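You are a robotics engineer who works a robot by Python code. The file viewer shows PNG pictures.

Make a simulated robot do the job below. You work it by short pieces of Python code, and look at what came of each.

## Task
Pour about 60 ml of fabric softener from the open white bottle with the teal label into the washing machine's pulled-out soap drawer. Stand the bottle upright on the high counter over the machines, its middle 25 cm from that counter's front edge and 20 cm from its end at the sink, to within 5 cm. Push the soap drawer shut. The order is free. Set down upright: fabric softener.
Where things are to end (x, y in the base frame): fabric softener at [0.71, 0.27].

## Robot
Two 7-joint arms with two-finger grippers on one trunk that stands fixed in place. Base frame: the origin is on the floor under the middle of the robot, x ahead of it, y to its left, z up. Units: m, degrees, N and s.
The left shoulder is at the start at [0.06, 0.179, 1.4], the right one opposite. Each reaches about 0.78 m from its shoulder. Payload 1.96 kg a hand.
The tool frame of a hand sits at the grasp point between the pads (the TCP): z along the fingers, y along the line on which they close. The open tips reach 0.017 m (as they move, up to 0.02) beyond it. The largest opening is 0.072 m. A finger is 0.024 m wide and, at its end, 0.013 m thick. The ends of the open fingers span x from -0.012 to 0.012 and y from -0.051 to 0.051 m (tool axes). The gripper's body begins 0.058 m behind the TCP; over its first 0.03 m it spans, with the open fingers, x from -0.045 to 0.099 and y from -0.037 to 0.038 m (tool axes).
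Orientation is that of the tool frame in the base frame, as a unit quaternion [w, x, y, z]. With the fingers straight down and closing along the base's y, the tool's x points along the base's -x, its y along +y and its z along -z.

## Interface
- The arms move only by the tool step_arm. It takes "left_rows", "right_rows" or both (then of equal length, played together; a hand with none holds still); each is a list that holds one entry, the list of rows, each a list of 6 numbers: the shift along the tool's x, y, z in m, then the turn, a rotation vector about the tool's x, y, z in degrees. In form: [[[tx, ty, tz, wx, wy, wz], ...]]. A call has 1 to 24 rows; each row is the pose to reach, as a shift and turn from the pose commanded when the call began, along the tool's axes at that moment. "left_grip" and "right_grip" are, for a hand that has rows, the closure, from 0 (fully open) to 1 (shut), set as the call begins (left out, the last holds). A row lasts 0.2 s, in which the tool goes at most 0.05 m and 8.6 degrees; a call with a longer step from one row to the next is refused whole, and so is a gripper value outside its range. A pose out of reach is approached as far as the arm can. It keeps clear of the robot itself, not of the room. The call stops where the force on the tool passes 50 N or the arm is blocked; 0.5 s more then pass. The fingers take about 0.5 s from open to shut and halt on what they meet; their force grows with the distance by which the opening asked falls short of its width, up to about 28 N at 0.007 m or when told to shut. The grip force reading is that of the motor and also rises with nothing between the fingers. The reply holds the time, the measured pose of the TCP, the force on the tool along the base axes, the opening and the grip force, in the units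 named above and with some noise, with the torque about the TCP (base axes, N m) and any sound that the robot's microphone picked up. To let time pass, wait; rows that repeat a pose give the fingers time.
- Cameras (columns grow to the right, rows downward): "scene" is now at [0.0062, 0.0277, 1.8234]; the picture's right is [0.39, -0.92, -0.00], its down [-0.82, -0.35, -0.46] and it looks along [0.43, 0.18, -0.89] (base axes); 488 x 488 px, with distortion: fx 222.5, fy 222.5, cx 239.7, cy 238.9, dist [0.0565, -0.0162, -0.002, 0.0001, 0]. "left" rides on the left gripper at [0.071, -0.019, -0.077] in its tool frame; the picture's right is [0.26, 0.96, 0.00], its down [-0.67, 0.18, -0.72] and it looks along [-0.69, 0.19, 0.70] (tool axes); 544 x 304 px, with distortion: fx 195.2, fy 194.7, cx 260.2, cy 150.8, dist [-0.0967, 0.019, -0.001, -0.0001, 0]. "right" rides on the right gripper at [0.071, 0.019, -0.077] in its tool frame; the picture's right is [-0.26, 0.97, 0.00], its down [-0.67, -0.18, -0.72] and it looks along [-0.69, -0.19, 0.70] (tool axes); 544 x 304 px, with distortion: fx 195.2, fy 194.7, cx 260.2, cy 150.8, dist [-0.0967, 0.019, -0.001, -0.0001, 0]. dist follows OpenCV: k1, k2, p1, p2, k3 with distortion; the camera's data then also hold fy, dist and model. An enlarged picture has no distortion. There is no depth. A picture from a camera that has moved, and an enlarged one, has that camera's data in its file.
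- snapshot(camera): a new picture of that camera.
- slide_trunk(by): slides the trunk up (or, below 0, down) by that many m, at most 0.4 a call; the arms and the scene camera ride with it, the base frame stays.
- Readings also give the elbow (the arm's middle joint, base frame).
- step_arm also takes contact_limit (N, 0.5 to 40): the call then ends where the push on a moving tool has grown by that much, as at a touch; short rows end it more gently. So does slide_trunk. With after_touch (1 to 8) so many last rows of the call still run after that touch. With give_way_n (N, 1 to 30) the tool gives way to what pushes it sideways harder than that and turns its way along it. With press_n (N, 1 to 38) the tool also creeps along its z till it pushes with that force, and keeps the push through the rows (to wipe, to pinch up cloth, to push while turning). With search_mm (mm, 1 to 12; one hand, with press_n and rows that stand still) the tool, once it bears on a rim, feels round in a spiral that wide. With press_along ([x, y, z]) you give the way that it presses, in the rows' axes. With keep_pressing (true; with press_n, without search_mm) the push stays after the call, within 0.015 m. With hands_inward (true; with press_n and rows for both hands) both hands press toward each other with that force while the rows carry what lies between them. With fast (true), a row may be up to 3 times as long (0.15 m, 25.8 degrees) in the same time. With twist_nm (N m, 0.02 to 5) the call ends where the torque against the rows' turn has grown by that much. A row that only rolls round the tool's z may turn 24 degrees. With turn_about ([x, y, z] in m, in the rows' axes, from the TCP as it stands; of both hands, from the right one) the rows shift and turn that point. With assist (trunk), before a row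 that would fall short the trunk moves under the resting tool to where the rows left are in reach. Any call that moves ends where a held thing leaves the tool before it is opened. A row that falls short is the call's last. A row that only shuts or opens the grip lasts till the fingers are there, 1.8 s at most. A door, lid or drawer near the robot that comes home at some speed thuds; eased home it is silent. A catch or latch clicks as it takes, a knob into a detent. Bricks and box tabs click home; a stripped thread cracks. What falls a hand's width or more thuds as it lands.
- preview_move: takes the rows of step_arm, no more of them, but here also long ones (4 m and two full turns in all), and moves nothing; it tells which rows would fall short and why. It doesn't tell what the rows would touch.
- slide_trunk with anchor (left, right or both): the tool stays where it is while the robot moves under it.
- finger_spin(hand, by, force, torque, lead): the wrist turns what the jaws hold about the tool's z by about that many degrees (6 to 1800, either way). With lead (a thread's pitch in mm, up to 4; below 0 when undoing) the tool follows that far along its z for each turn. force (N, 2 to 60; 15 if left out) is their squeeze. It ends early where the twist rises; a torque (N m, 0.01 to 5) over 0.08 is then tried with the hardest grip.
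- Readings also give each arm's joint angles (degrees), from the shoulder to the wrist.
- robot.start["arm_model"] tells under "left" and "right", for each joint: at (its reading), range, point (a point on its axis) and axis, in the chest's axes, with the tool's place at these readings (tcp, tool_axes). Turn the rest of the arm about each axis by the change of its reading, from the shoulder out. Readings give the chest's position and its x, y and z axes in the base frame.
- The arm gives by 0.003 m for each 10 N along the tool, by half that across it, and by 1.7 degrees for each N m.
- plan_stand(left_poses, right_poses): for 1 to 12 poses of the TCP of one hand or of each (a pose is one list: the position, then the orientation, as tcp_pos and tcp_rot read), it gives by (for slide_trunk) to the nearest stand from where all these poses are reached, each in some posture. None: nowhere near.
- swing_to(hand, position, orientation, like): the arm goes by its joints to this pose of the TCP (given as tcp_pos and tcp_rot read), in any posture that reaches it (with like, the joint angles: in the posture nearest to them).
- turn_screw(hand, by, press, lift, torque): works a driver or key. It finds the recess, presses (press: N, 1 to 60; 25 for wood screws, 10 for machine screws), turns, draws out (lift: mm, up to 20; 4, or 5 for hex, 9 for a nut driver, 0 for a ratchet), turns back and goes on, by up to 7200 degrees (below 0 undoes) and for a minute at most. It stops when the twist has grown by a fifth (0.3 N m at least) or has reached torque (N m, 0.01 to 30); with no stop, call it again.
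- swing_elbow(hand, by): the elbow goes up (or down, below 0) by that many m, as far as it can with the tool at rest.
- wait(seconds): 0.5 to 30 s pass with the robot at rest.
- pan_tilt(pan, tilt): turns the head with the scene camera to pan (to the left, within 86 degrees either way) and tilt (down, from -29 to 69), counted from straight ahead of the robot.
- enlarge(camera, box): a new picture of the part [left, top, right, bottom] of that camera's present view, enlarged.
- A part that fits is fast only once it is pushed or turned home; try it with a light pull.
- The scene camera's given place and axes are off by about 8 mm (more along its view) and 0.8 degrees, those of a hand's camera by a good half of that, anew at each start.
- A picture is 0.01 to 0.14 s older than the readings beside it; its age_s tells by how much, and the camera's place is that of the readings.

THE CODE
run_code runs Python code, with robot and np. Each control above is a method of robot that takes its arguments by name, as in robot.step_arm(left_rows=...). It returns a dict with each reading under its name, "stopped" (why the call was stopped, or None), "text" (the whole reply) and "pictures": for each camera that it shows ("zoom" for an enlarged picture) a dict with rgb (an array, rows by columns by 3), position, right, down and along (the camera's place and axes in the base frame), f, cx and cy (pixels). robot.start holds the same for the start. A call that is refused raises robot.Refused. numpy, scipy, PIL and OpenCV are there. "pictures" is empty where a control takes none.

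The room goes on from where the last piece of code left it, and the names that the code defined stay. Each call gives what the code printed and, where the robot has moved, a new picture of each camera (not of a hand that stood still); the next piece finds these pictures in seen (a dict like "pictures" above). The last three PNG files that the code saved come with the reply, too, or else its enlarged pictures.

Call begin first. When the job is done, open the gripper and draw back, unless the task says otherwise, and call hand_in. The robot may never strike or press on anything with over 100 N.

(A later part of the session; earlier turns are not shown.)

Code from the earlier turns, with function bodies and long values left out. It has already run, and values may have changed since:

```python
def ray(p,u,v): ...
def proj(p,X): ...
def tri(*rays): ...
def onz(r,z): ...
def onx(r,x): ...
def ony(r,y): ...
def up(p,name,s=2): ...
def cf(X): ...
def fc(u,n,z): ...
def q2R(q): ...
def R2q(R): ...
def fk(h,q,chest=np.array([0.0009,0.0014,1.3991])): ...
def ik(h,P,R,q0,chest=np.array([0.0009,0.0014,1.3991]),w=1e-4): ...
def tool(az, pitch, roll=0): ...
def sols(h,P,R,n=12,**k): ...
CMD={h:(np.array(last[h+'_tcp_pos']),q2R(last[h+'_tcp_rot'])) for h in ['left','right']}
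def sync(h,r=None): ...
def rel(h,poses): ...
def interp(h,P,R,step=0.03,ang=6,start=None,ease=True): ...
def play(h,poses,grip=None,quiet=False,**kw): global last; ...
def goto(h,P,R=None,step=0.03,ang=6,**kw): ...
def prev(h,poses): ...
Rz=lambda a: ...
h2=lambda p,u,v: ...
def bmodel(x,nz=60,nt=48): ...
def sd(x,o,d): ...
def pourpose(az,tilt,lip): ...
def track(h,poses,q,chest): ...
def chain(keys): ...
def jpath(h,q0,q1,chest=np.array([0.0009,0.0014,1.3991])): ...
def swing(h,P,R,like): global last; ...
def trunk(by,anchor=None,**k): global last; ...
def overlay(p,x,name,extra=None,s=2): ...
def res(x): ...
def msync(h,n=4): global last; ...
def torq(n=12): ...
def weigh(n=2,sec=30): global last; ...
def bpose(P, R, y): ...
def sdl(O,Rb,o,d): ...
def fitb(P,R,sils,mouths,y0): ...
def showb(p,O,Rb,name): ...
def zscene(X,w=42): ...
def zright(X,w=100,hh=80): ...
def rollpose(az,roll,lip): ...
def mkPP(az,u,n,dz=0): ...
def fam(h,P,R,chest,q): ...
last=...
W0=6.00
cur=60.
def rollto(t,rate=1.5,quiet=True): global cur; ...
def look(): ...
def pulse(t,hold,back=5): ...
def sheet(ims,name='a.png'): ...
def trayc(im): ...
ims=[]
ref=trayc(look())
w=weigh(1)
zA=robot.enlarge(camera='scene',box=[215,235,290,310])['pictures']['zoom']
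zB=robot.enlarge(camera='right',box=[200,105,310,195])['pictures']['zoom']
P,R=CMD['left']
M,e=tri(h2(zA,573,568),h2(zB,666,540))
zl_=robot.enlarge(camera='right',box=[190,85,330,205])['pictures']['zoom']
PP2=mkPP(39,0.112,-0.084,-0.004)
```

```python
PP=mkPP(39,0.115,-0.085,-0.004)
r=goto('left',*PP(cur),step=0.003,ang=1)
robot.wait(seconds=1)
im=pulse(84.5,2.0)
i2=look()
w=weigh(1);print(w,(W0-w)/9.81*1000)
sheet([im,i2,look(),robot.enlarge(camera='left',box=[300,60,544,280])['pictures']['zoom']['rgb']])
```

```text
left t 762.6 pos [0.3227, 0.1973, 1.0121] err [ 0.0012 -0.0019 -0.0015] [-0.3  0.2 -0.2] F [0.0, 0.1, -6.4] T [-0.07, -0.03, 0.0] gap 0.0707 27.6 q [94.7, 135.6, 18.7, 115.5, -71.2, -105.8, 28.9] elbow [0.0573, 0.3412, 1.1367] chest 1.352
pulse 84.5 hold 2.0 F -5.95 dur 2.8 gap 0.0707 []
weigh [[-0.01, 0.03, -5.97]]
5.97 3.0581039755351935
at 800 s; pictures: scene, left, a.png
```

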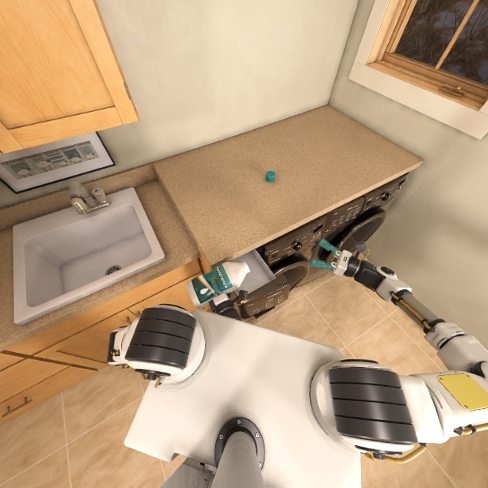

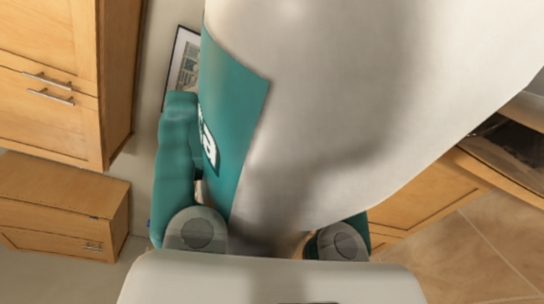

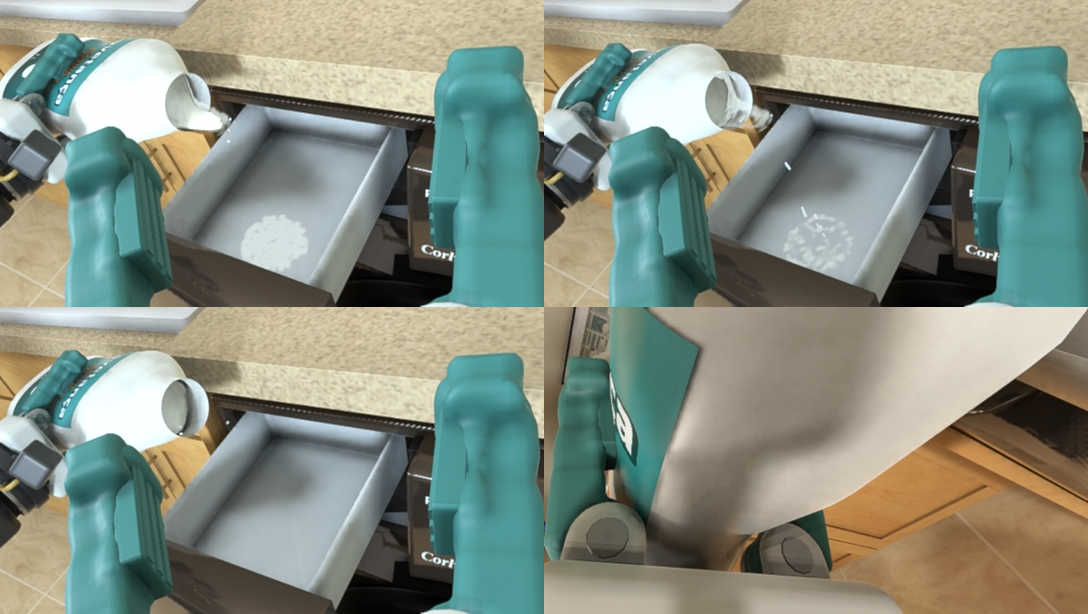

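```python
im=pulse(86,3.0,back=6)
i2=look()
w=weigh(1);print(w,(W0-w)/9.81*1000)
sheet([im,i2,look(),robot.enlarge(camera='right',box=[130,150,400,300])['pictures']['zoom']['rgb']])
```

```text
pulse 86 hold 3.0 F -5.65 dur 4.2 gap 0.0707 []
weigh [[0.01, 0.0, -5.6]]
5.6 40.77471967380228
at 837 s; pictures: scene, a.png
```

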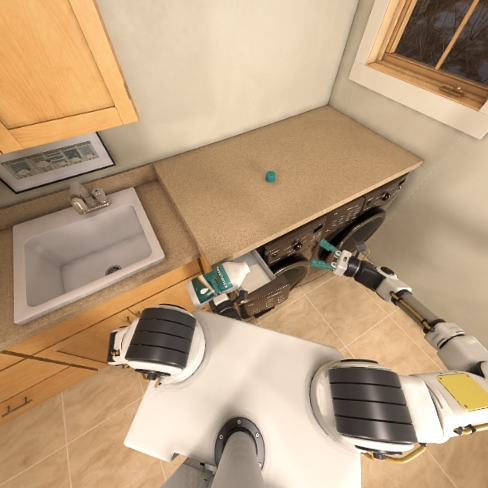

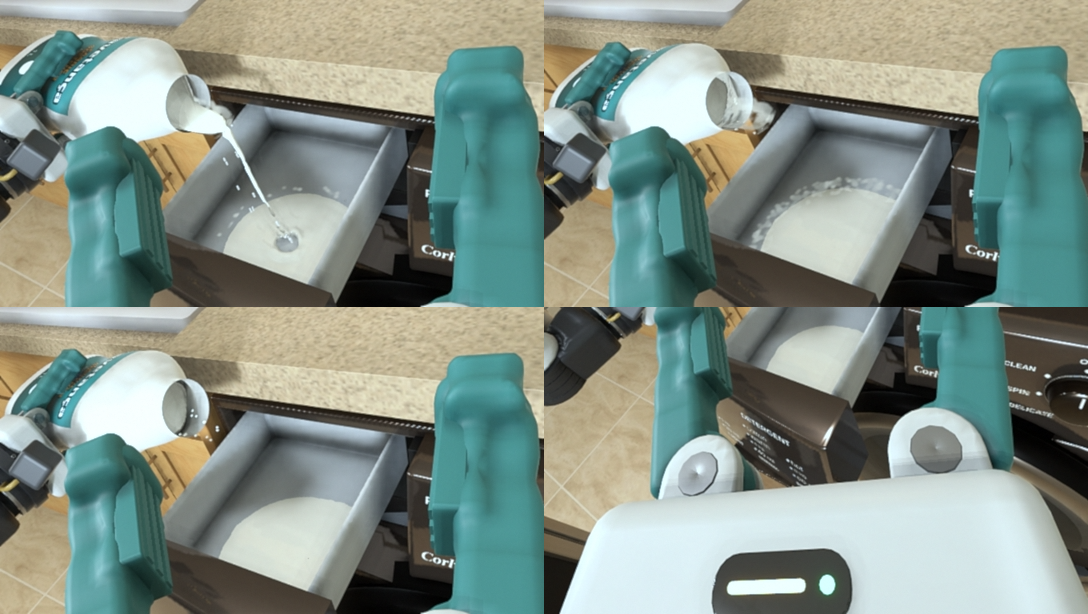

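```python
w2=weigh(1);w=(w+w2)/2;print(w,(W0-w)/9.81*1000)
im=pulse(86.2,2.0,back=6.2)
w=weigh(2);print(w,(W0-w)/9.81*1000)
sheet([im,look()])
```

```text
weigh [[-0.01, 0.01, -5.58]]
5.59 41.79408766564731
pulse 86.2 hold 2.0 F -5.47 dur 3.3 gap 0.0707 []
weigh [[0.03, 0.01, -5.4], [0.02, 0.02, -5.39]]
5.395 61.671763506625936
at 934 s; pictures: scene, a.png
```

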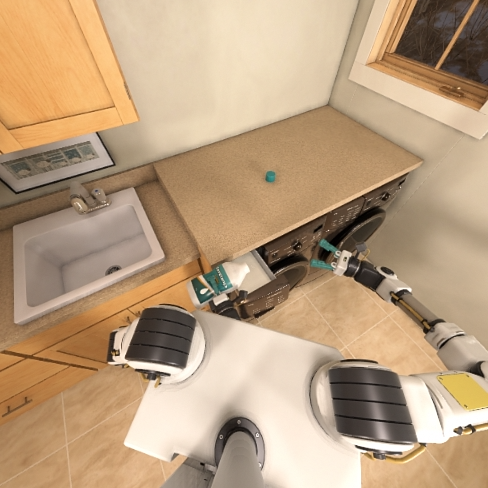

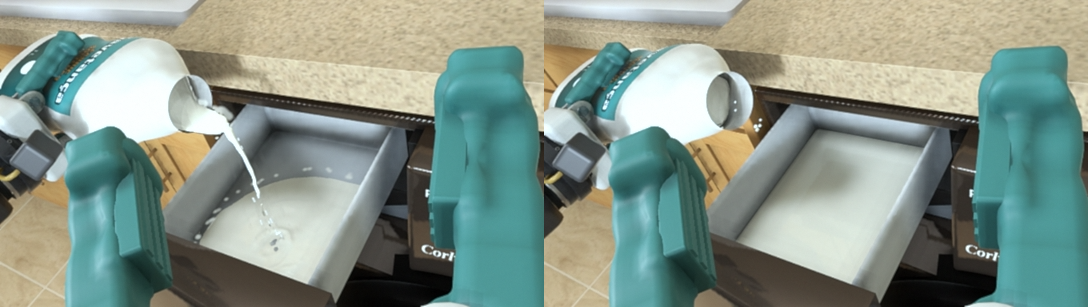

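```python
r=rollto(60,2,quiet=False)
robot.wait(seconds=2)
trunk(0.075,anchor='right')
kc=rollpose(35,50,fc(0.125,-0.09,1.17));kb=rollpose(25,25,fc(0.125,-0.088,1.265));ka=(np.array([0.44,0.14,1.16]),tool(20,0,0))
path,ix=chain([CMD['left'],kc,kb,ka]);t=robot.preview_move(left_rows=[rel('left',path)])['text'];print(t)
if 'short' not in t:
    goto('left',*kc,step=0.012,ang=3);goto('left',*kb,step=0.012,ang=3);goto('left',*ka,step=0.015,ang=3)
```

```text
left t 936.5 pos [0.327, 0.1919, 1.0305] err [ 0.     -0.0006 -0.0001] [ 0.2 -0.1 -0.1] F [0.1, -0.9, -5.5] T [-0.18, -0.12, 0.0] gap 0.0707 27.2 q [97.4, 136.2, 18.7, 118.8, -73.5, -104.3, 43.6] elbow [0.0523, 0.3429, 1.1309] chest 1.352
None [0.0004, -0.0012, 1.4262] [0.3259, 0.1918, 1.1046] [0.4581, -0.1389, 1.1597] [97.7, 136.1, 18.7, 118.7, -73.5, -104.1, 43.8]
every row is in reach
left t 941.9 pos [0.344, 0.1804, 1.1024] err [0.0008 0.0014 0.0008] [0.  0.2 0. ] F [-0.5, -0.1, -5.1] T [-0.16, -0.09, -0.02] gap 0.0707 27.4 q [91.6, 136.1, 22.4, 117.0, -71.0, -102.5, 54.4] elbow [0.0679, 0.3416, 1.211] chest 1.4274
left t 944.9 pos [0.3786, 0.1555, 1.1548] err [0.0001 0.0007 0.0003] [-0.2  0.1  0.4] F [-0.4, 0.0, -4.3] T [-0.11, -0.03, 0.03] gap 0.0707 27.3 q [91.1, 133.6, 28.4, 126.7, -69.5, -91.7, 70.7] elbow [0.0729, 0.3537, 1.2197] chest 1.4274
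left t 948.0 pos [0.4416, 0.14, 1.1618] err [0.0016 0.     0.0018] [0.3 0.1 0.4] F [0.2, -0.2, -4.9] T [0.01, 0.0, 0.03] gap 0.0707 26.7 q [81.8, 135.7, 42.1, 120.9, -62.6, -83.3, 94.3] elbow [0.1038, 0.3454, 1.2125] chest 1.4271
at 948 s; pictures: scene, left
```

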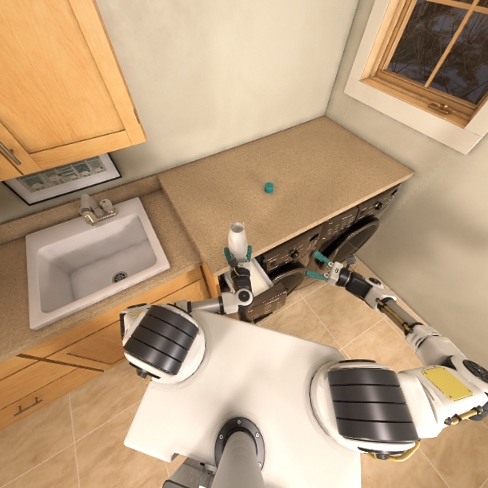

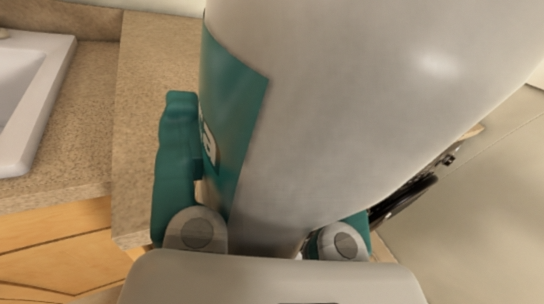

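```python
k=(np.array([0.61,0.225,1.165]),tool(30,0));pp=interp('left',*k,0.02,3);prev('left',pp)
r=play('left',pp)
trunk(-0.11,anchor='both');print(last['left_elbow'],last['right_elbow'])
CMD['left']=msync('left')
A=tool(35,0)[:,2];TG=np.array([0.71,0.27,0])-0.003*A
pp=interp('left',TG+[0,0,1.145],tool(35,0),0.015,3)
t=robot.preview_move(left_rows=[rel('left',pp+[(TG+[0,0,1.11],tool(35,0))])])['text'];print(t)
if 'short' not in t: r=play('left',pp)
```

```text
every row is in reach
left t 951.2 pos [0.6121, 0.2269, 1.1663] err [0.0021 0.0019 0.0013] [-0.   0.2 -0. ] F [-0.7, -0.9, -4.6] T [0.01, -0.01, 0.01] gap 0.0707 27.2 q [52.8, 127.6, 75.7, 88.2, -41.6, -75.0, 102.9] elbow [0.2131, 0.3247, 1.2559] chest 1.4267
None [0.0031, 0.0012, 1.3193] [0.6115, 0.227, 1.1669] [0.4581, -0.1406, 1.1604] [55.8, 120.7, 83.7, 103.4, -31.0, -78.9, 88.6]
[0.2164, 0.349, 1.1768] [0.1355, -0.4364, 1.2731]
every row is in reach
left t 958.2 pos [0.7087, 0.2672, 1.144] err [ 0.0012 -0.0011 -0.001 ] [-0.3  0.1  0.2] F [-0.5, 0.2, -4.9] T [0.01, -0.01, 0.01] gap 0.0707 27.0 q [37.7, 116.3, 92.5, 69.2, -28.4, -67.7, 97.8] elbow [0.2725, 0.3005, 1.2005] chest 1.318
at 958 s; pictures: scene, left
```

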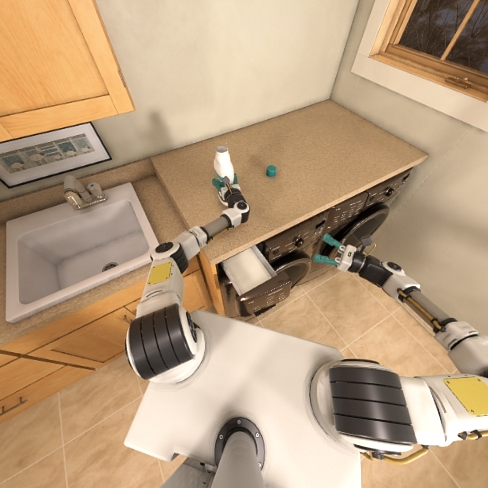

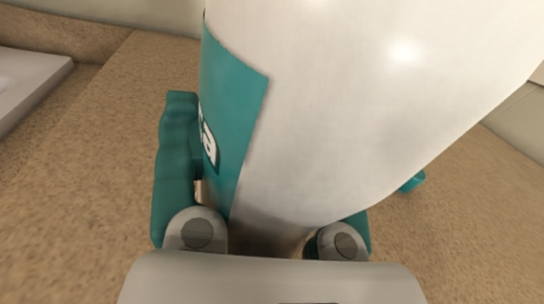

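```python
w=weigh(1);print((W0-w)/9.81*1000)
r=goto('left',TG+[0,0,1.128],tool(35,-1.5),step=0.005,ang=1,contact_limit=3)
r=goto('left',TG+[0,0,1.108],step=0.0015,contact_limit=3.5)
r=robot.wait(seconds=1.5);print(r['left_mean force'],r['left_wrist_torque'],r['left_tcp_pos'])
r=goto('right',[0.52,-0.08,1.19],tool(62,-20),step=0.03,ang=6)
zC=zright(CMD['left'][0]+[0.0,0,0.02],80,65);up(zC,'b.png')
```

```text
weigh [[-0.05, 0.02, -5.37]]
64.22018348623853
left t 991.0 pos [0.7073, 0.2669, 1.1273] err [-0.0002 -0.0014 -0.0007] [-0.2  0.1  0.1] F [0.1, -0.4, -4.9] T [-0.01, 0.03, -0.01] gap 0.0707 27.6 q [36.3, 117.3, 91.0, 65.7, -31.4, -67.2, 101.7] elbow [0.2742, 0.2906, 1.1939] chest 1.318
STOP/SHORT stopped in row 13 (left hand): the force on the tool changed by as much as was asked; the commanded pose now lies on the row's line, as far along as the tool got [0.0001 0.0006 0.0089] [ 0.0138 -0.1957 -0.0031]
t: 994.1
left_tcp_pos: [0.7076, 0.2689, 1.1169]
left_tcp_rot: [-0.215, 0.664, 0.21, 0.684]
left_contact_force: [0.8, -0.3, -3.5]
left_wrist_torque: [0.0, -0.07, -0.02]
left_finger_gap: 0.0707
left_finger_force: 27.3
left_joint angles: [35.7, 117.9, 90.2, 64.1, -32.5, -66.9, 103.6]
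left_elbow: [0.2738, 0.2903, 1.1893]
right_tcp_pos: [0.4582, -0.1404, 1.1599]
right_tcp_rot: [-0.431, 0.562, 0.429, 0.56]
right_contact_force: [1.0, -0.1, 0.0]
right_wrist_torque: [-0.02, -0.01, 0.03]
right_finger_gap: 0.072
right_finger_force: 0.0
right_joint angles: [80.6, 97.0, 67.6, 106.3, 4.2, 48.7, 64.2]
right_elbow: [0.1355, -0.4364, 1.2731]
left joints allow a turn about the tool's z of: [330.0, -10.0]
trunk travel left (down, up): [-0.864, 0.126]
chest position: [0.0036, 0.0003, 1.318]
chest axes: [[1.0, 0.0, -0.0027], [0.0, 1.0, 0.0003], [0.0027, -0.0003, 1.0]]
head pan, tilt: [15.1, 54.9]
stopped in row 13 (left hand): the force on the tool changed by as much as was asked; the commanded pose now lies on the row's line, as far along as the tool got
[-0.07, -0.27, -4.13] [0.03, -0.01, 0.0] [0.7079, 0.2691, 1.1169]
right t 997.3 pos [0.5204, -0.0783, 1.1901] err [0.0004 0.0017 0.0001] [-0.1  0.1 -0.1] F [-0.4, -1.0, 0.0] T [-0.02, -0.03, 0.03] gap 0.072 0.1 q [72.3, 120.8, 77.0, 101.5, 10.8, 37.1, 50.1] elbow [0.1623, -0.386, 1.1777] chest 1.318
at 997 s; pictures: scene, right, left, b.png
```

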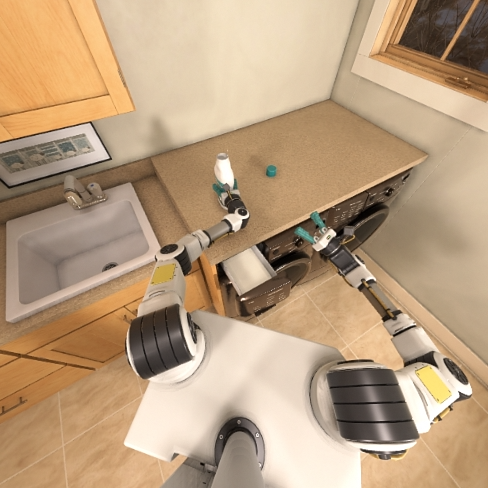

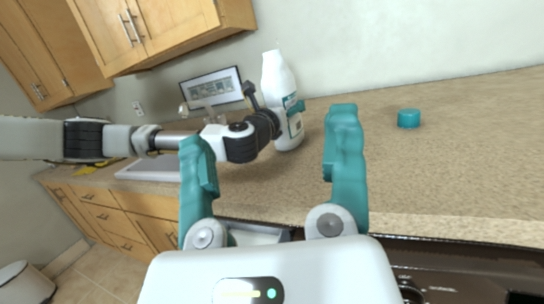

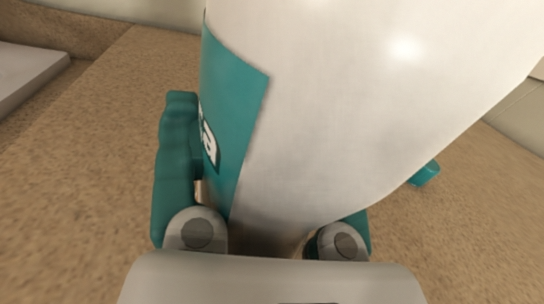

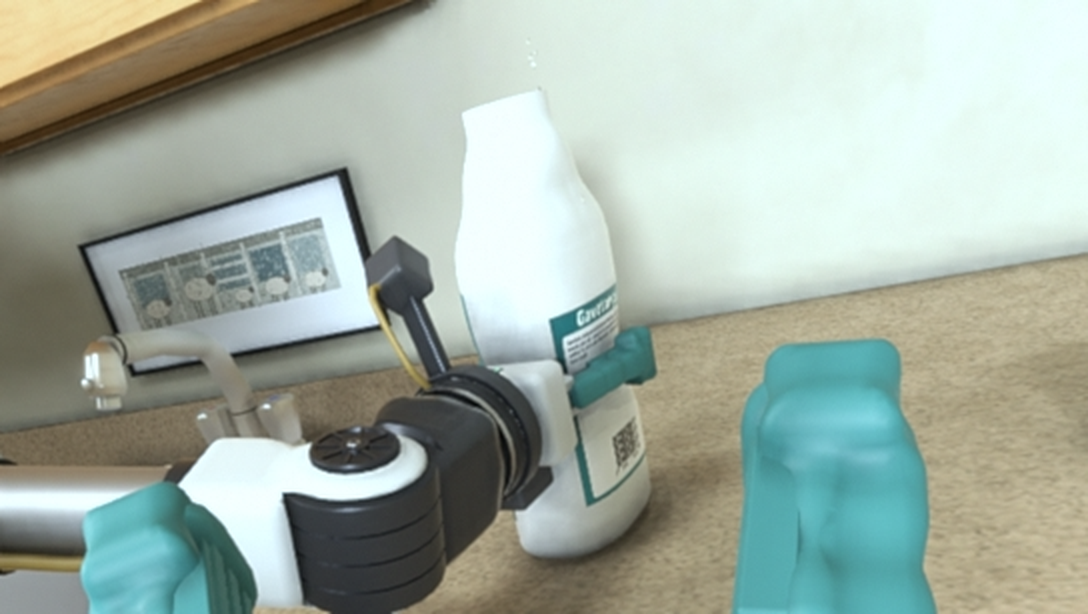

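```python
r=goto('left',CMD['left'][0]-[0,0,0.0012],step=0.0006)
r=robot.wait(seconds=1);print(r['left_mean force'],r['left_wrist_torque'])
r=play('left',[CMD['left']]*5,grip=0.0)
r=robot.wait(seconds=1.5);print(r['left_mean force'],r['left_wrist_torque'],r['left_finger_gap'])
P,R=CMD['left']
r=goto('left',P-0.02*A,step=0.003,contact_limit=3)
r=robot.wait(seconds=1);print(r['left_mean force'])
if not last['stopped']:
    r=goto('left',P-0.11*A+[0,0,0.003],step=0.012)
```

```text
left t 998.3 pos [0.7063, 0.2667, 1.1174] err [-0.0013 -0.0022  0.0017] [ 0.3 -0.2  0.1] F [-1.0, -0.6, -0.6] T [0.22, -0.14, 0.06] gap 0.0707 27.1 q [35.1, 117.9, 90.1, 63.0, -32.9, -66.8, 104.2] elbow [0.275, 0.2901, 1.1951] chest 1.3184
[-0.53, 0.18, 2.41] [0.24, -0.17, 0.03]
left t 1001.7 pos [0.7063, 0.2671, 1.1173] err [-0.0013 -0.0018  0.0016] [ 0.4 -0.1  0.1] F [-0.4, 0.3, 0.4] T [0.0, -0.01, 0.02] gap 0.0719 0.1 q [35.4, 117.8, 90.0, 63.5, -32.9, -66.9, 104.0] elbow [0.2747, 0.288, 1.1946] chest 1.318
[0.27, -0.14, 0.05] [-0.02, -0.01, -0.03] 0.0719
left t 1005.6 pos [0.6906, 0.2578, 1.118] err [-0.0006  0.0004  0.0023] [-0.3  0.3  0.2] F [-0.1, 0.0, -0.6] T [0.0, -0.01, -0.04] gap 0.0719 0.0 q [38.5, 119.0, 88.8, 70.2, -32.5, -70.3, 101.8] elbow [0.262, 0.2992, 1.1871] chest 1.318
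[0.02, -0.03, 0.02]
left t 1009.7 pos [0.6169, 0.2057, 1.1171] err [-0.0006 -0.0001 -0.0016] [-0.2  0.4  0.1] F [0.2, -0.2, -0.1] T [0.0, -0.03, 0.01] gap 0.0719 0.1 q [46.1, 123.3, 81.9, 91.6, -35.6, -85.0, 96.2] elbow [0.2407, 0.315, 1.1691] chest 1.318
at 1010 s; pictures: scene, left
```

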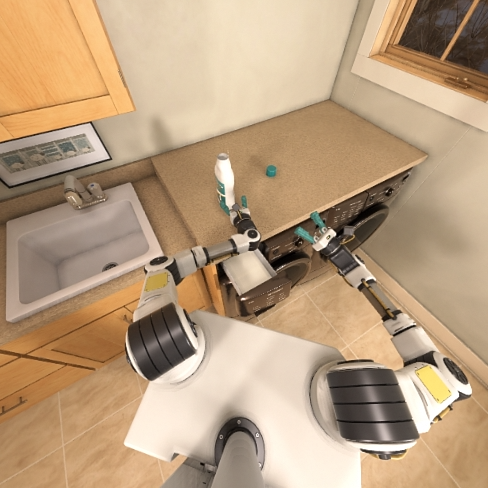

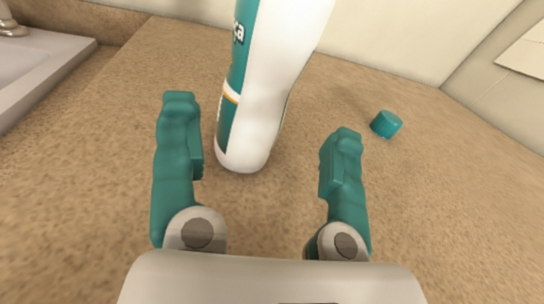

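```python
k1=(np.array([0.56,0.2,1.2]),tool(20,0));k2=(np.array([0.45,0.25,1.24]),tool(-40,5))
trunk(0.09)
path,ix=chain([CMD['left'],k1,k2]);t=robot.preview_move(left_rows=[rel('left',path)])['text'];print(t)
if 'short' not in t:
    goto('left',*k1);goto('left',*k2)
def chainh(h,keys,step=0.03):
    o=[]
    for a,b in zip(keys[:-1],keys[1:]): o+=interp(h,b[0],b[1],step,8,start=a,ease=False)
    return o
for az,pit in [(45,25),(45,40),(55,35),(45,50)]:
    Rp=tool(az,pit);keys=[CMD['right'],(fc(0.25,-0.27,1.12),Rp),(fc(0.15,-0.26,1.0),Rp),(fc(0.15,-0.26,0.92),Rp),(fc(0.15,-0.04,0.92),Rp)]
    print(az,pit,end=' ');prev('right',chainh('right',keys))
```

```text
None [0.0036, 0.0007, 1.4066] [0.6185, 0.2047, 1.2082] [0.521, -0.0787, 1.2803] [46.3, 124.0, 82.6, 91.8, -36.3, -84.5, 95.4]
left hand would fall short: row 9, 10 (row 9: joint 7 at its end (1 is at the shoulder); short by 0.005 m and 2.0 degrees; another posture of the arm reaches the last pose; with assist the robot looks for a place from which the rows are in reach)
45 25 right hand would fall short: row 17, 20, 21, 22, 23, 24 (row 17: the arm would meet the robot's body; short by 0.018 m and 0.0 degrees; another posture of the arm reaches the last pose; with assist the robot looks for a place from which the rows are in reach)
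45 40 right hand would fall short: row 21 (row 21: the arm would meet the robot's body; short by 0.018 m and 0.0 degrees; another posture of the arm reaches the last pose; with assist the robot looks for a place from which the rows are in reach)
55 35 right hand would fall short: row 21 (row 21: the arm would meet the robot's body; short by 0.015 m and 0.0 degrees; another posture of the arm reaches the last pose; with assist the robot looks for a place from which the rows are in reach)
45 50 every row is in reach
at 1011 s; pictures: scene, right, left
```

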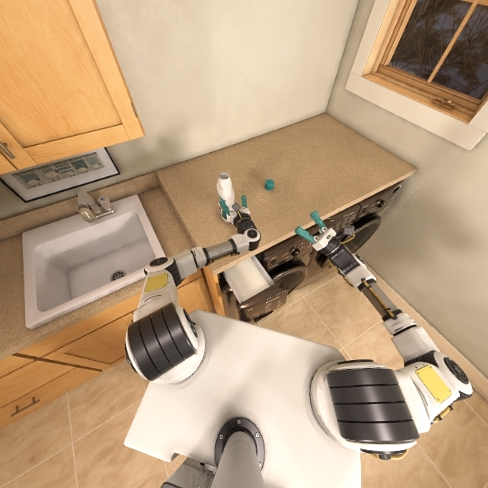

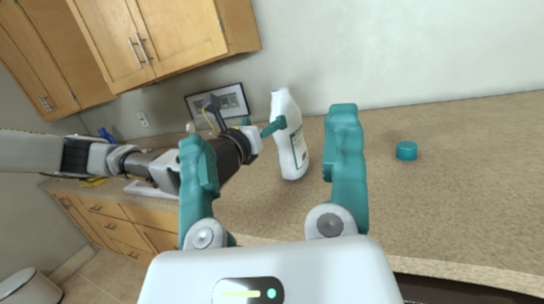

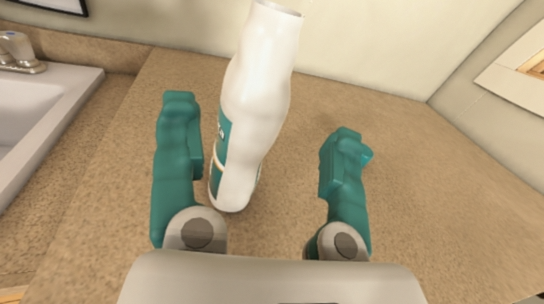

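```python
k1=(np.array([0.56,0.2,1.22]),tool(20,3));k2=(np.array([0.46,0.26,1.2]),tool(-35,20))
path,ix=chain([CMD['left'],k1,k2]);t=robot.preview_move(left_rows=[rel('left',path)])['text'];print(t)
if 'short' not in t:
    goto('left',*k1);goto('left',*k2)
Rp=tool(45,50);keys=[CMD['right'],(fc(0.28,-0.27,1.12),Rp),(fc(0.15,-0.265,1.02),Rp)]
prev('right',chainh('right',keys+[(fc(0.15,-0.265,0.92),Rp),(fc(0.15,-0.1,0.92),Rp)]))
r=goto('right',*keys[1],grip=1.0);r=goto('right',*keys[2])
zA=robot.enlarge(camera='scene',box=[205,235,305,335])['pictures']['zoom'];up(zA,'a.png')
```

```text
every row is in reach
left t 1012.4 pos [0.5598, 0.2023, 1.2186] err [-0.0002  0.0023 -0.0014] [ 0.1 -0.1 -0.2] F [0.1, -1.0, 0.1] T [0.0, -0.01, 0.0] gap 0.0719 0.0 q [67.2, 119.6, 70.3, 116.0, -32.8, -74.7, 92.1] elbow [0.1782, 0.3784, 1.2642] chest 1.4067
left t 1016.4 pos [0.46, 0.262, 1.1995] err [ 0.      0.002  -0.0005] [-0.1 -0.1 -0.2] F [0.3, -0.3, 0.1] T [-0.01, -0.02, -0.03] gap 0.0719 0.0 q [103.5, 95.2, 65.5, 122.3, -31.1, 12.0, 98.9] elbow [0.0256, 0.444, 1.3698] chest 1.4073
every row is in reach
right t 1021.1 pos [0.3931, -0.1515, 1.121] err [ 0.     -0.0006  0.001 ] [-0.3 -0.   0.1] F [-1.3, -0.7, -0.5] T [-0.02, 0.03, 0.01] gap 0.0002 26.9 q [70.6, 67.8, 49.5, 134.9, 22.4, -12.8, 66.7] elbow [0.1705, -0.4143, 1.4875] chest 1.4073
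right t 1024.0 pos [0.3039, -0.0558, 1.0187] err [-0.0008 -0.0004 -0.0013] [-0.3 -0.   0.1] F [-0.2, -0.4, -0.4] T [0.01, 0.0, 0.02] gap 0.0002 26.6 q [68.5, 102.5, 34.6, 134.4, -2.6, -39.9, 65.6] elbow [0.1727, -0.4094, 1.3179] chest 1.4065
at 1024 s; pictures: scene, right, left, a.png
```

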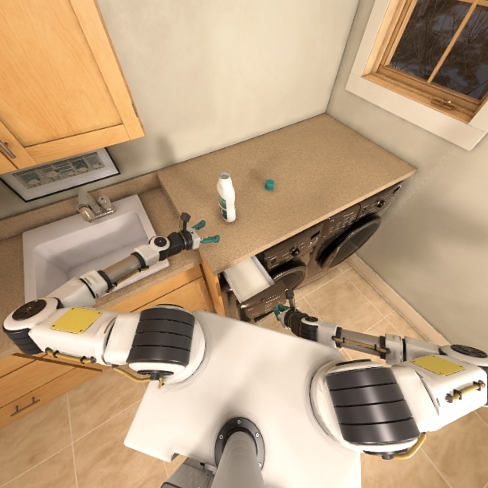

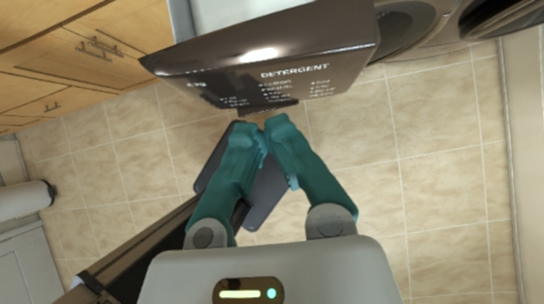

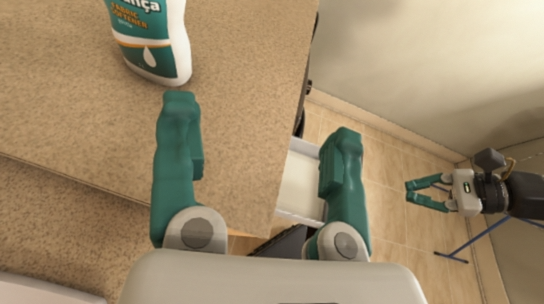

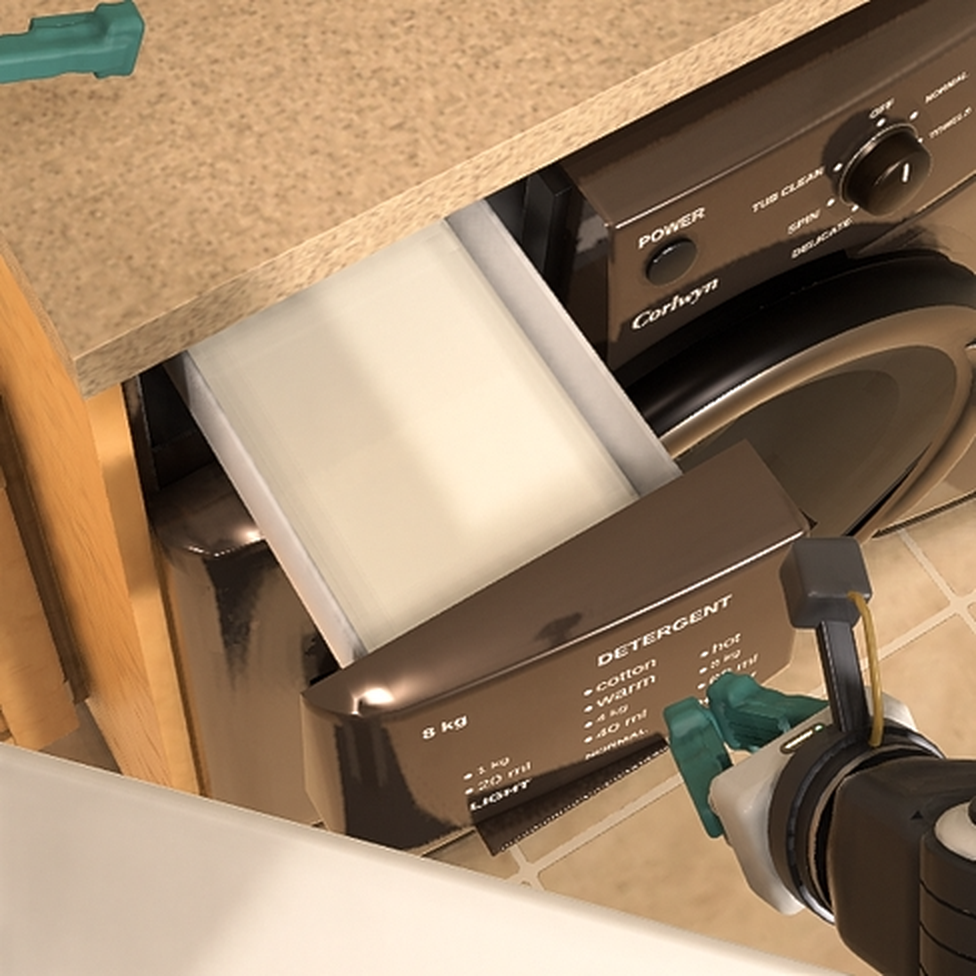

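```python
sr=seen['right']
for nm,a,b in [('DETERGENT',(665,630),(295,70)),('8kg',(445,724),(196,84)),('corner',(808,530),(376,44)),('normal',(617,744),(273,99))]:
    X,e=tri(h2(zA,*a),ray(sr,*b));print(nm,cf(X),e)
```

```text
DETERGENT [ 0.1843 -0.1963  0.9055] [0.0034, 0.0034]
8kg [ 0.0758 -0.1875  0.9207] [0.0038, 0.0038]
corner [ 0.2808 -0.182   0.8785] [0.0029, 0.0029]
normal [ 0.1509 -0.216   0.86  ] [0.0015, 0.0015]
at 1024 s; pictures: none, as the robot has not moved
```

```python
r=goto('right',fc(0.145,-0.262,0.917),Rp,step=0.02,contact_limit=5)
if not r['stopped']:
    r=goto('right',fc(0.145,-0.125,0.917),Rp,step=0.01,contact_limit=15)
print(cf(r['right_tcp_pos']))
zA=robot.enlarge(camera='scene',box=[205,235,305,335])['pictures']['zoom'];up(zA,'a.png')
```

```text
right t 1028.6 pos [0.303, -0.0512, 0.9175] err [-0.0003 -0.0014  0.0005] [-0.3 -0.1 -0.1] F [0.7, -0.5, 0.2] T [-0.01, -0.02, 0.01] gap 0.0002 26.4 q [69.2, 118.5, 28.7, 113.2, -14.4, -31.9, 67.2] elbow [0.1569, -0.3811, 1.2492] chest 1.4065
right t 1035.4 pos [0.3995, 0.0473, 0.9169] err [-0.0006  0.0002 -0.0001] [-0.4  0.1 -0.1] F [0.6, -0.5, -0.3] T [0.01, -0.02, 0.01] gap 0.0002 26.5 q [29.0, 115.1, 44.5, 93.3, -0.6, -32.6, 85.3] elbow [0.2748, -0.2694, 1.2727] chest 1.4086
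[ 0.1444 -0.1253  0.9169]
at 1035 s; pictures: scene, right, a.png
```

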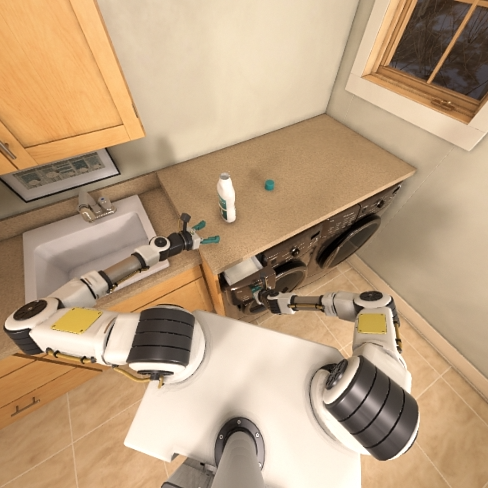

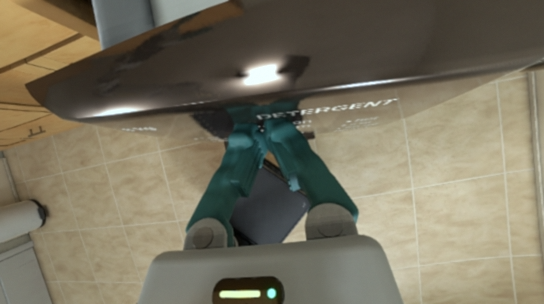

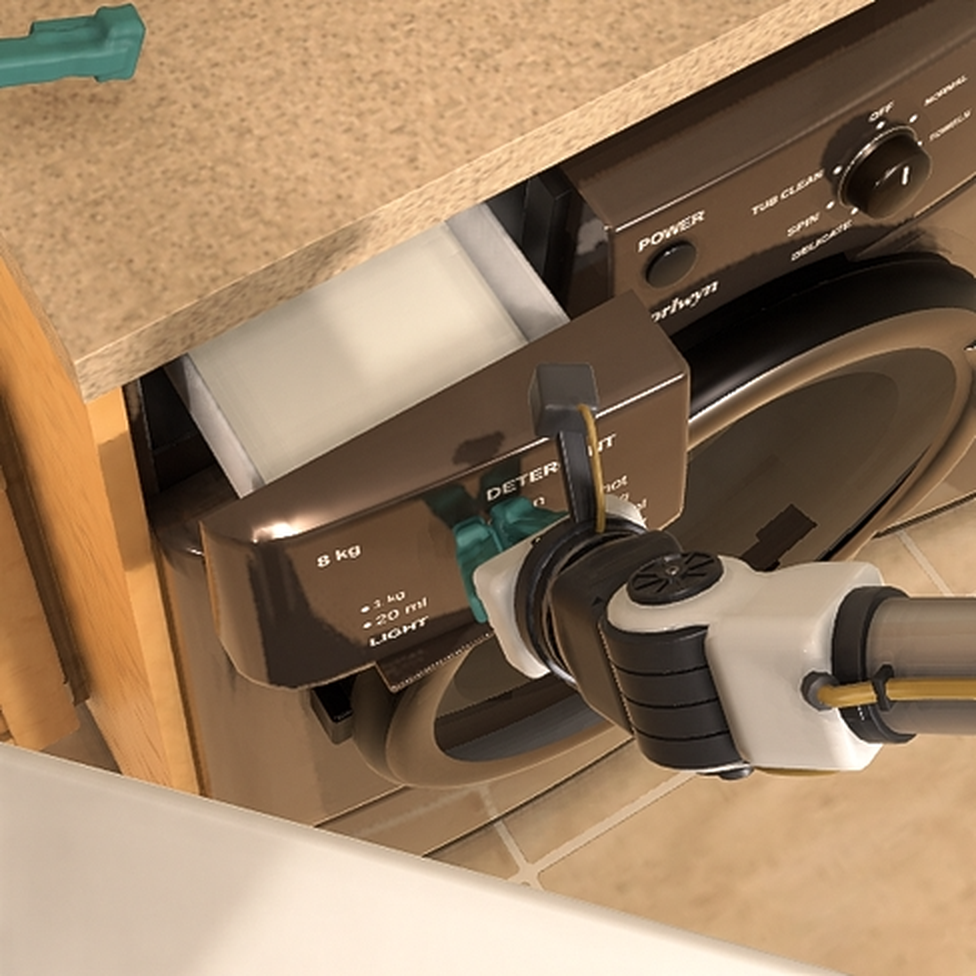

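```python
Rq=tool(45,28)
keys=[CMD['right'],(fc(0.145,-0.138,0.917),Rp),(fc(0.145,-0.138,0.912),Rq),(fc(0.145,-0.025,0.912),Rq)]
t=robot.preview_move(right_rows=[rel('right',chainh('right',keys))])['text'];print(t)
if 'short' not in t:
    goto('right',*keys[1],step=0.01);goto('right',*keys[2],ang=4)
    r=goto('right',fc(0.145,-0.075,0.912),Rq,step=0.008,contact_limit=8)
    if not r['stopped']:
        r=play('right',interp('right',fc(0.145,-0.028,0.912),Rq,step=0.002,ease=False),contact_limit=8)
    print(cf(r['right_tcp_pos']));print(r['text'])
    print(robot.wait(seconds=1)['right_mean force'])
zA=robot.enlarge(camera='scene',box=[205,235,305,335])['pictures']['zoom'];up(zA,'a.png')
```

```text
every row is in reach
right t 1036.2 pos [0.3913, 0.0365, 0.9165] err [ 0.0004 -0.0014 -0.0005] [-0.4 -0.   0.1] F [-0.5, 0.0, 0.2] T [0.01, 0.0, -0.01] gap 0.0002 27.2 q [31.6, 115.1, 43.2, 95.4, -2.6, -33.1, 85.5] elbow [0.2716, -0.2818, 1.2677] chest 1.4087
right t 1039.0 pos [0.3914, 0.0358, 0.9123] err [ 0.0005 -0.0021  0.0003] [-0. -0. -0.] F [0.5, 0.3, -0.8] T [0.0, 0.01, 0.01] gap 0.0002 27.0 q [17.9, 112.6, 27.0, 87.8, -47.4, -51.1, 142.1] elbow [0.2881, -0.239, 1.2759] chest 1.408
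right t 1042.2 pos [0.4356, 0.0803, 0.9112] err [ 0.0001 -0.0021 -0.0008] [-0.2  0.2  0.1] F [-1.0, -1.7, 0.0] T [0.02, 0.0, 0.01] gap 0.0002 27.2 q [8.6, 114.1, 32.7, 75.9, -43.2, -44.6, 145.3] elbow [0.2946, -0.195, 1.2727] chest 1.4085
STOP/SHORT stopped in row 18 (right hand): the force on the tool changed by as much as was asked; the commanded pose now lies on the row's line, as far along as the tool got [-0.0133 -0.013  -0.0011] [-0.01    0.2597  0.0479]
t: 1046.3
left_tcp_pos: [0.4589, 0.2629, 1.1999]
left_tcp_rot: [0.173, 0.78, -0.246, 0.549]
left_contact_force: [-0.2, 0.2, -0.9]
left_wrist_torque: [-0.01, 0.01, 0.03]
left_finger_gap: 0.0719
left_finger_force: 0.0
left_joint angles: [103.5, 95.4, 65.3, 122.1, -31.1, 11.9, 98.6]
left_elbow: [0.0275, 0.4447, 1.3678]
right_tcp_pos: [0.4554, 0.1027, 0.9109]
right_tcp_rot: [-0.198, 0.793, 0.328, 0.474]
right_contact_force: [-0.2, -2.3, 0.3]
right_wrist_torque: [0.01, 0.0, -0.03]
right_finger_gap: 0.0002
right_finger_force: 27.1
right_joint angles: [3.6, 114.6, 34.6, 69.5, -41.6, -41.5, 147.9]
right_elbow: [0.2951, -0.1719, 1.2697]
right joints allow a turn about the tool's z of: [0.0, -180.0]
trunk travel left (down, up): [-0.953, 0.037]
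chest position: [0.0018, 0.0017, 1.4081]
chest axes: [[1.0, 0.0001, -0.0013], [-0.0001, 1.0, -0.0012], [0.0013, 0.0012, 1.0]]
head pan, tilt: [15.1, 54.9]
heard: click
stopped in row 18 (right hand): the force on the tool changed by as much as was asked; the commanded pose now lies on the row's line, as far along as the tool got
[ 0.1447 -0.0466  0.9109]
t: 1046.3
left_tcp_pos: [0.4589, 0.2629, 1.1999]
left_tcp_rot: [0.173, 0.78, -0.246, 0.549]
left_contact_force: [-0.2, 0.2, -0.9]
left_wrist_torque: [-0.01, 0.01, 0.03]
left_finger_gap: 0.0719
left_finger_force: 0.0
left_joint angles: [103.5, 95.4, 65.3, 122.1, -31.1, 11.9, 98.6]
left_elbow: [0.0275, 0.4447, 1.3678]
right_tcp_pos: [0.4554, 0.1027, 0.9109]
right_tcp_rot: [-0.198, 0.793, 0.328, 0.474]
right_contact_force: [-0.2, -2.3, 0.3]
right_wrist_torque: [0.01, 0.0, -0.03]
right_finger_gap: 0.0002
right_finger_force: 27.1
right_joint angles: [3.6, 114.6, 34.6, 69.5, -41.6, -41.5, 147.9]
right_elbow: [0.2951, -0.1719, 1.2697]
right joints allow a turn about the tool's z of: [0.0, -180.0]
trunk travel left (down, up): [-0.953, 0.037]
chest position: [0.0018, 0.0017, 1.4081]
chest axes: [[1.0, 0.0001, -0.0013], [-0.0001, 1.0, -0.0012], [0.0013, 0.0012, 1.0]]
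head pan, tilt: [15.1, 54.9]
heard: click
stopped in row 18 (right hand): the force on the tool changed by as much as was asked; the commanded pose now lies on the row's line, as far along as the tool got
[-1.87, -1.68, -0.23]
at 1047 s; pictures: scene, right, a.png
```

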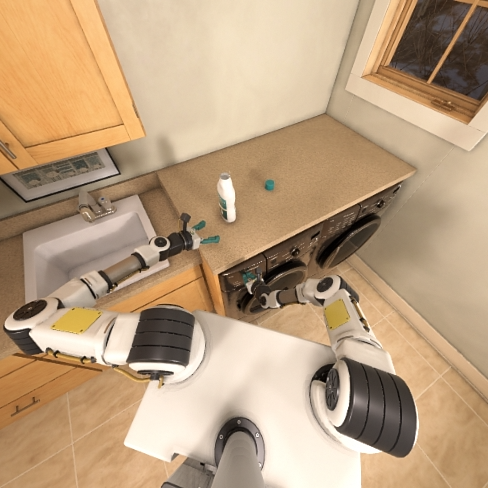

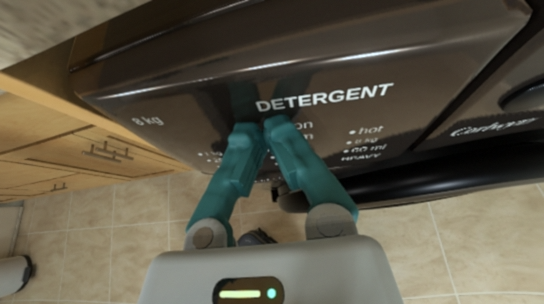

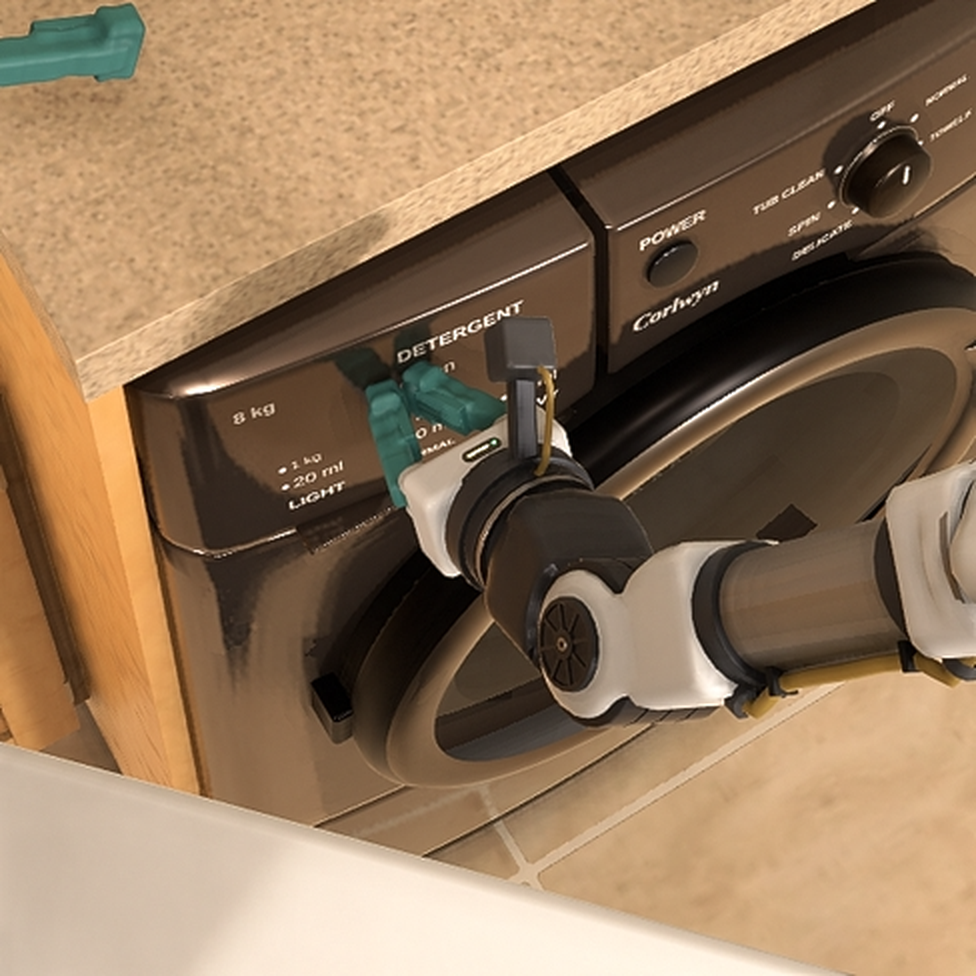

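```python
r=goto('right',fc(0.15,-0.16,0.915),Rq,step=0.02)
k=(fc(0.27,-0.24,1.14),tool(55,10));prev('right',interp('right',*k))
r=goto('right',*k,grip=0.0)
r=goto('left',CMD['left'][0]+[-0.02,0.0,0.05],tool(-15,8))
last=robot.wait(seconds=3)
zA=robot.enlarge(camera='scene',box=[185,160,335,310])['pictures']['zoom'];up(zA,'a.png')
pl=robot.snapshot(camera='left')['pictures']['left'];c=proj(pl,[0.71,0.27,1.13])[0];print(c)
zL=robot.enlarge(camera='left',box=[max(0,int(c[0]-150)),0,int(c[0]+150),200])['pictures']['zoom'];up(zL,'b.png')
print('pred',proj(zA,[[0.71,0.27,1.252],[0.71,0.27,1.015]])*2,proj(zL,[[0.71,0.27,1.252],[0.71,0.27,1.015]])*2)
```

```text
right t 1049.6 pos [0.3797, 0.0193, 0.9157] err [0.0008 0.0005 0.0007] [-0.1 -0.2  0. ] F [0.6, 0.4, 0.1] T [0.03, 0.02, -0.02] gap 0.0002 26.9 q [17.6, 110.6, 23.1, 91.0, -47.5, -55.5, 143.9] elbow [0.2943, -0.2376, 1.2853] chest 1.4081
every row is in reach
right t 1052.9 pos [0.4061, -0.1237, 1.14] err [-0.0011 -0.0011  0.    ] [-0.1 -0.3 -0.1] F [-0.5, 0.3, -1.3] T [0.01, 0.01, -0.01] gap 0.0719 0.0 q [37.5, 67.2, 12.6, 121.2, -84.0, -69.2, 170.6] elbow [0.2734, -0.3305, 1.4814] chest 1.4086
left t 1054.5 pos [0.4403, 0.2627, 1.2482] err [ 0.0003  0.0027 -0.0018] [-0.  -0.1 -0.2] F [0.3, 0.0, 0.5] T [-0.03, 0.0, 0.0] gap 0.0719 0.0 q [115.9, 101.3, 62.2, 138.8, -32.4, -12.7, 95.7] elbow [-0.027, 0.4264, 1.3409] chest 1.4086
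[204.7373  62.9256]
pred [[260.9656  88.2519]
 [277.9516 343.8191]] [[577.6518 -28.9249]
 [564.6119 351.3329]]
at 1057 s; pictures: scene, right, left, a.png, b.png
```

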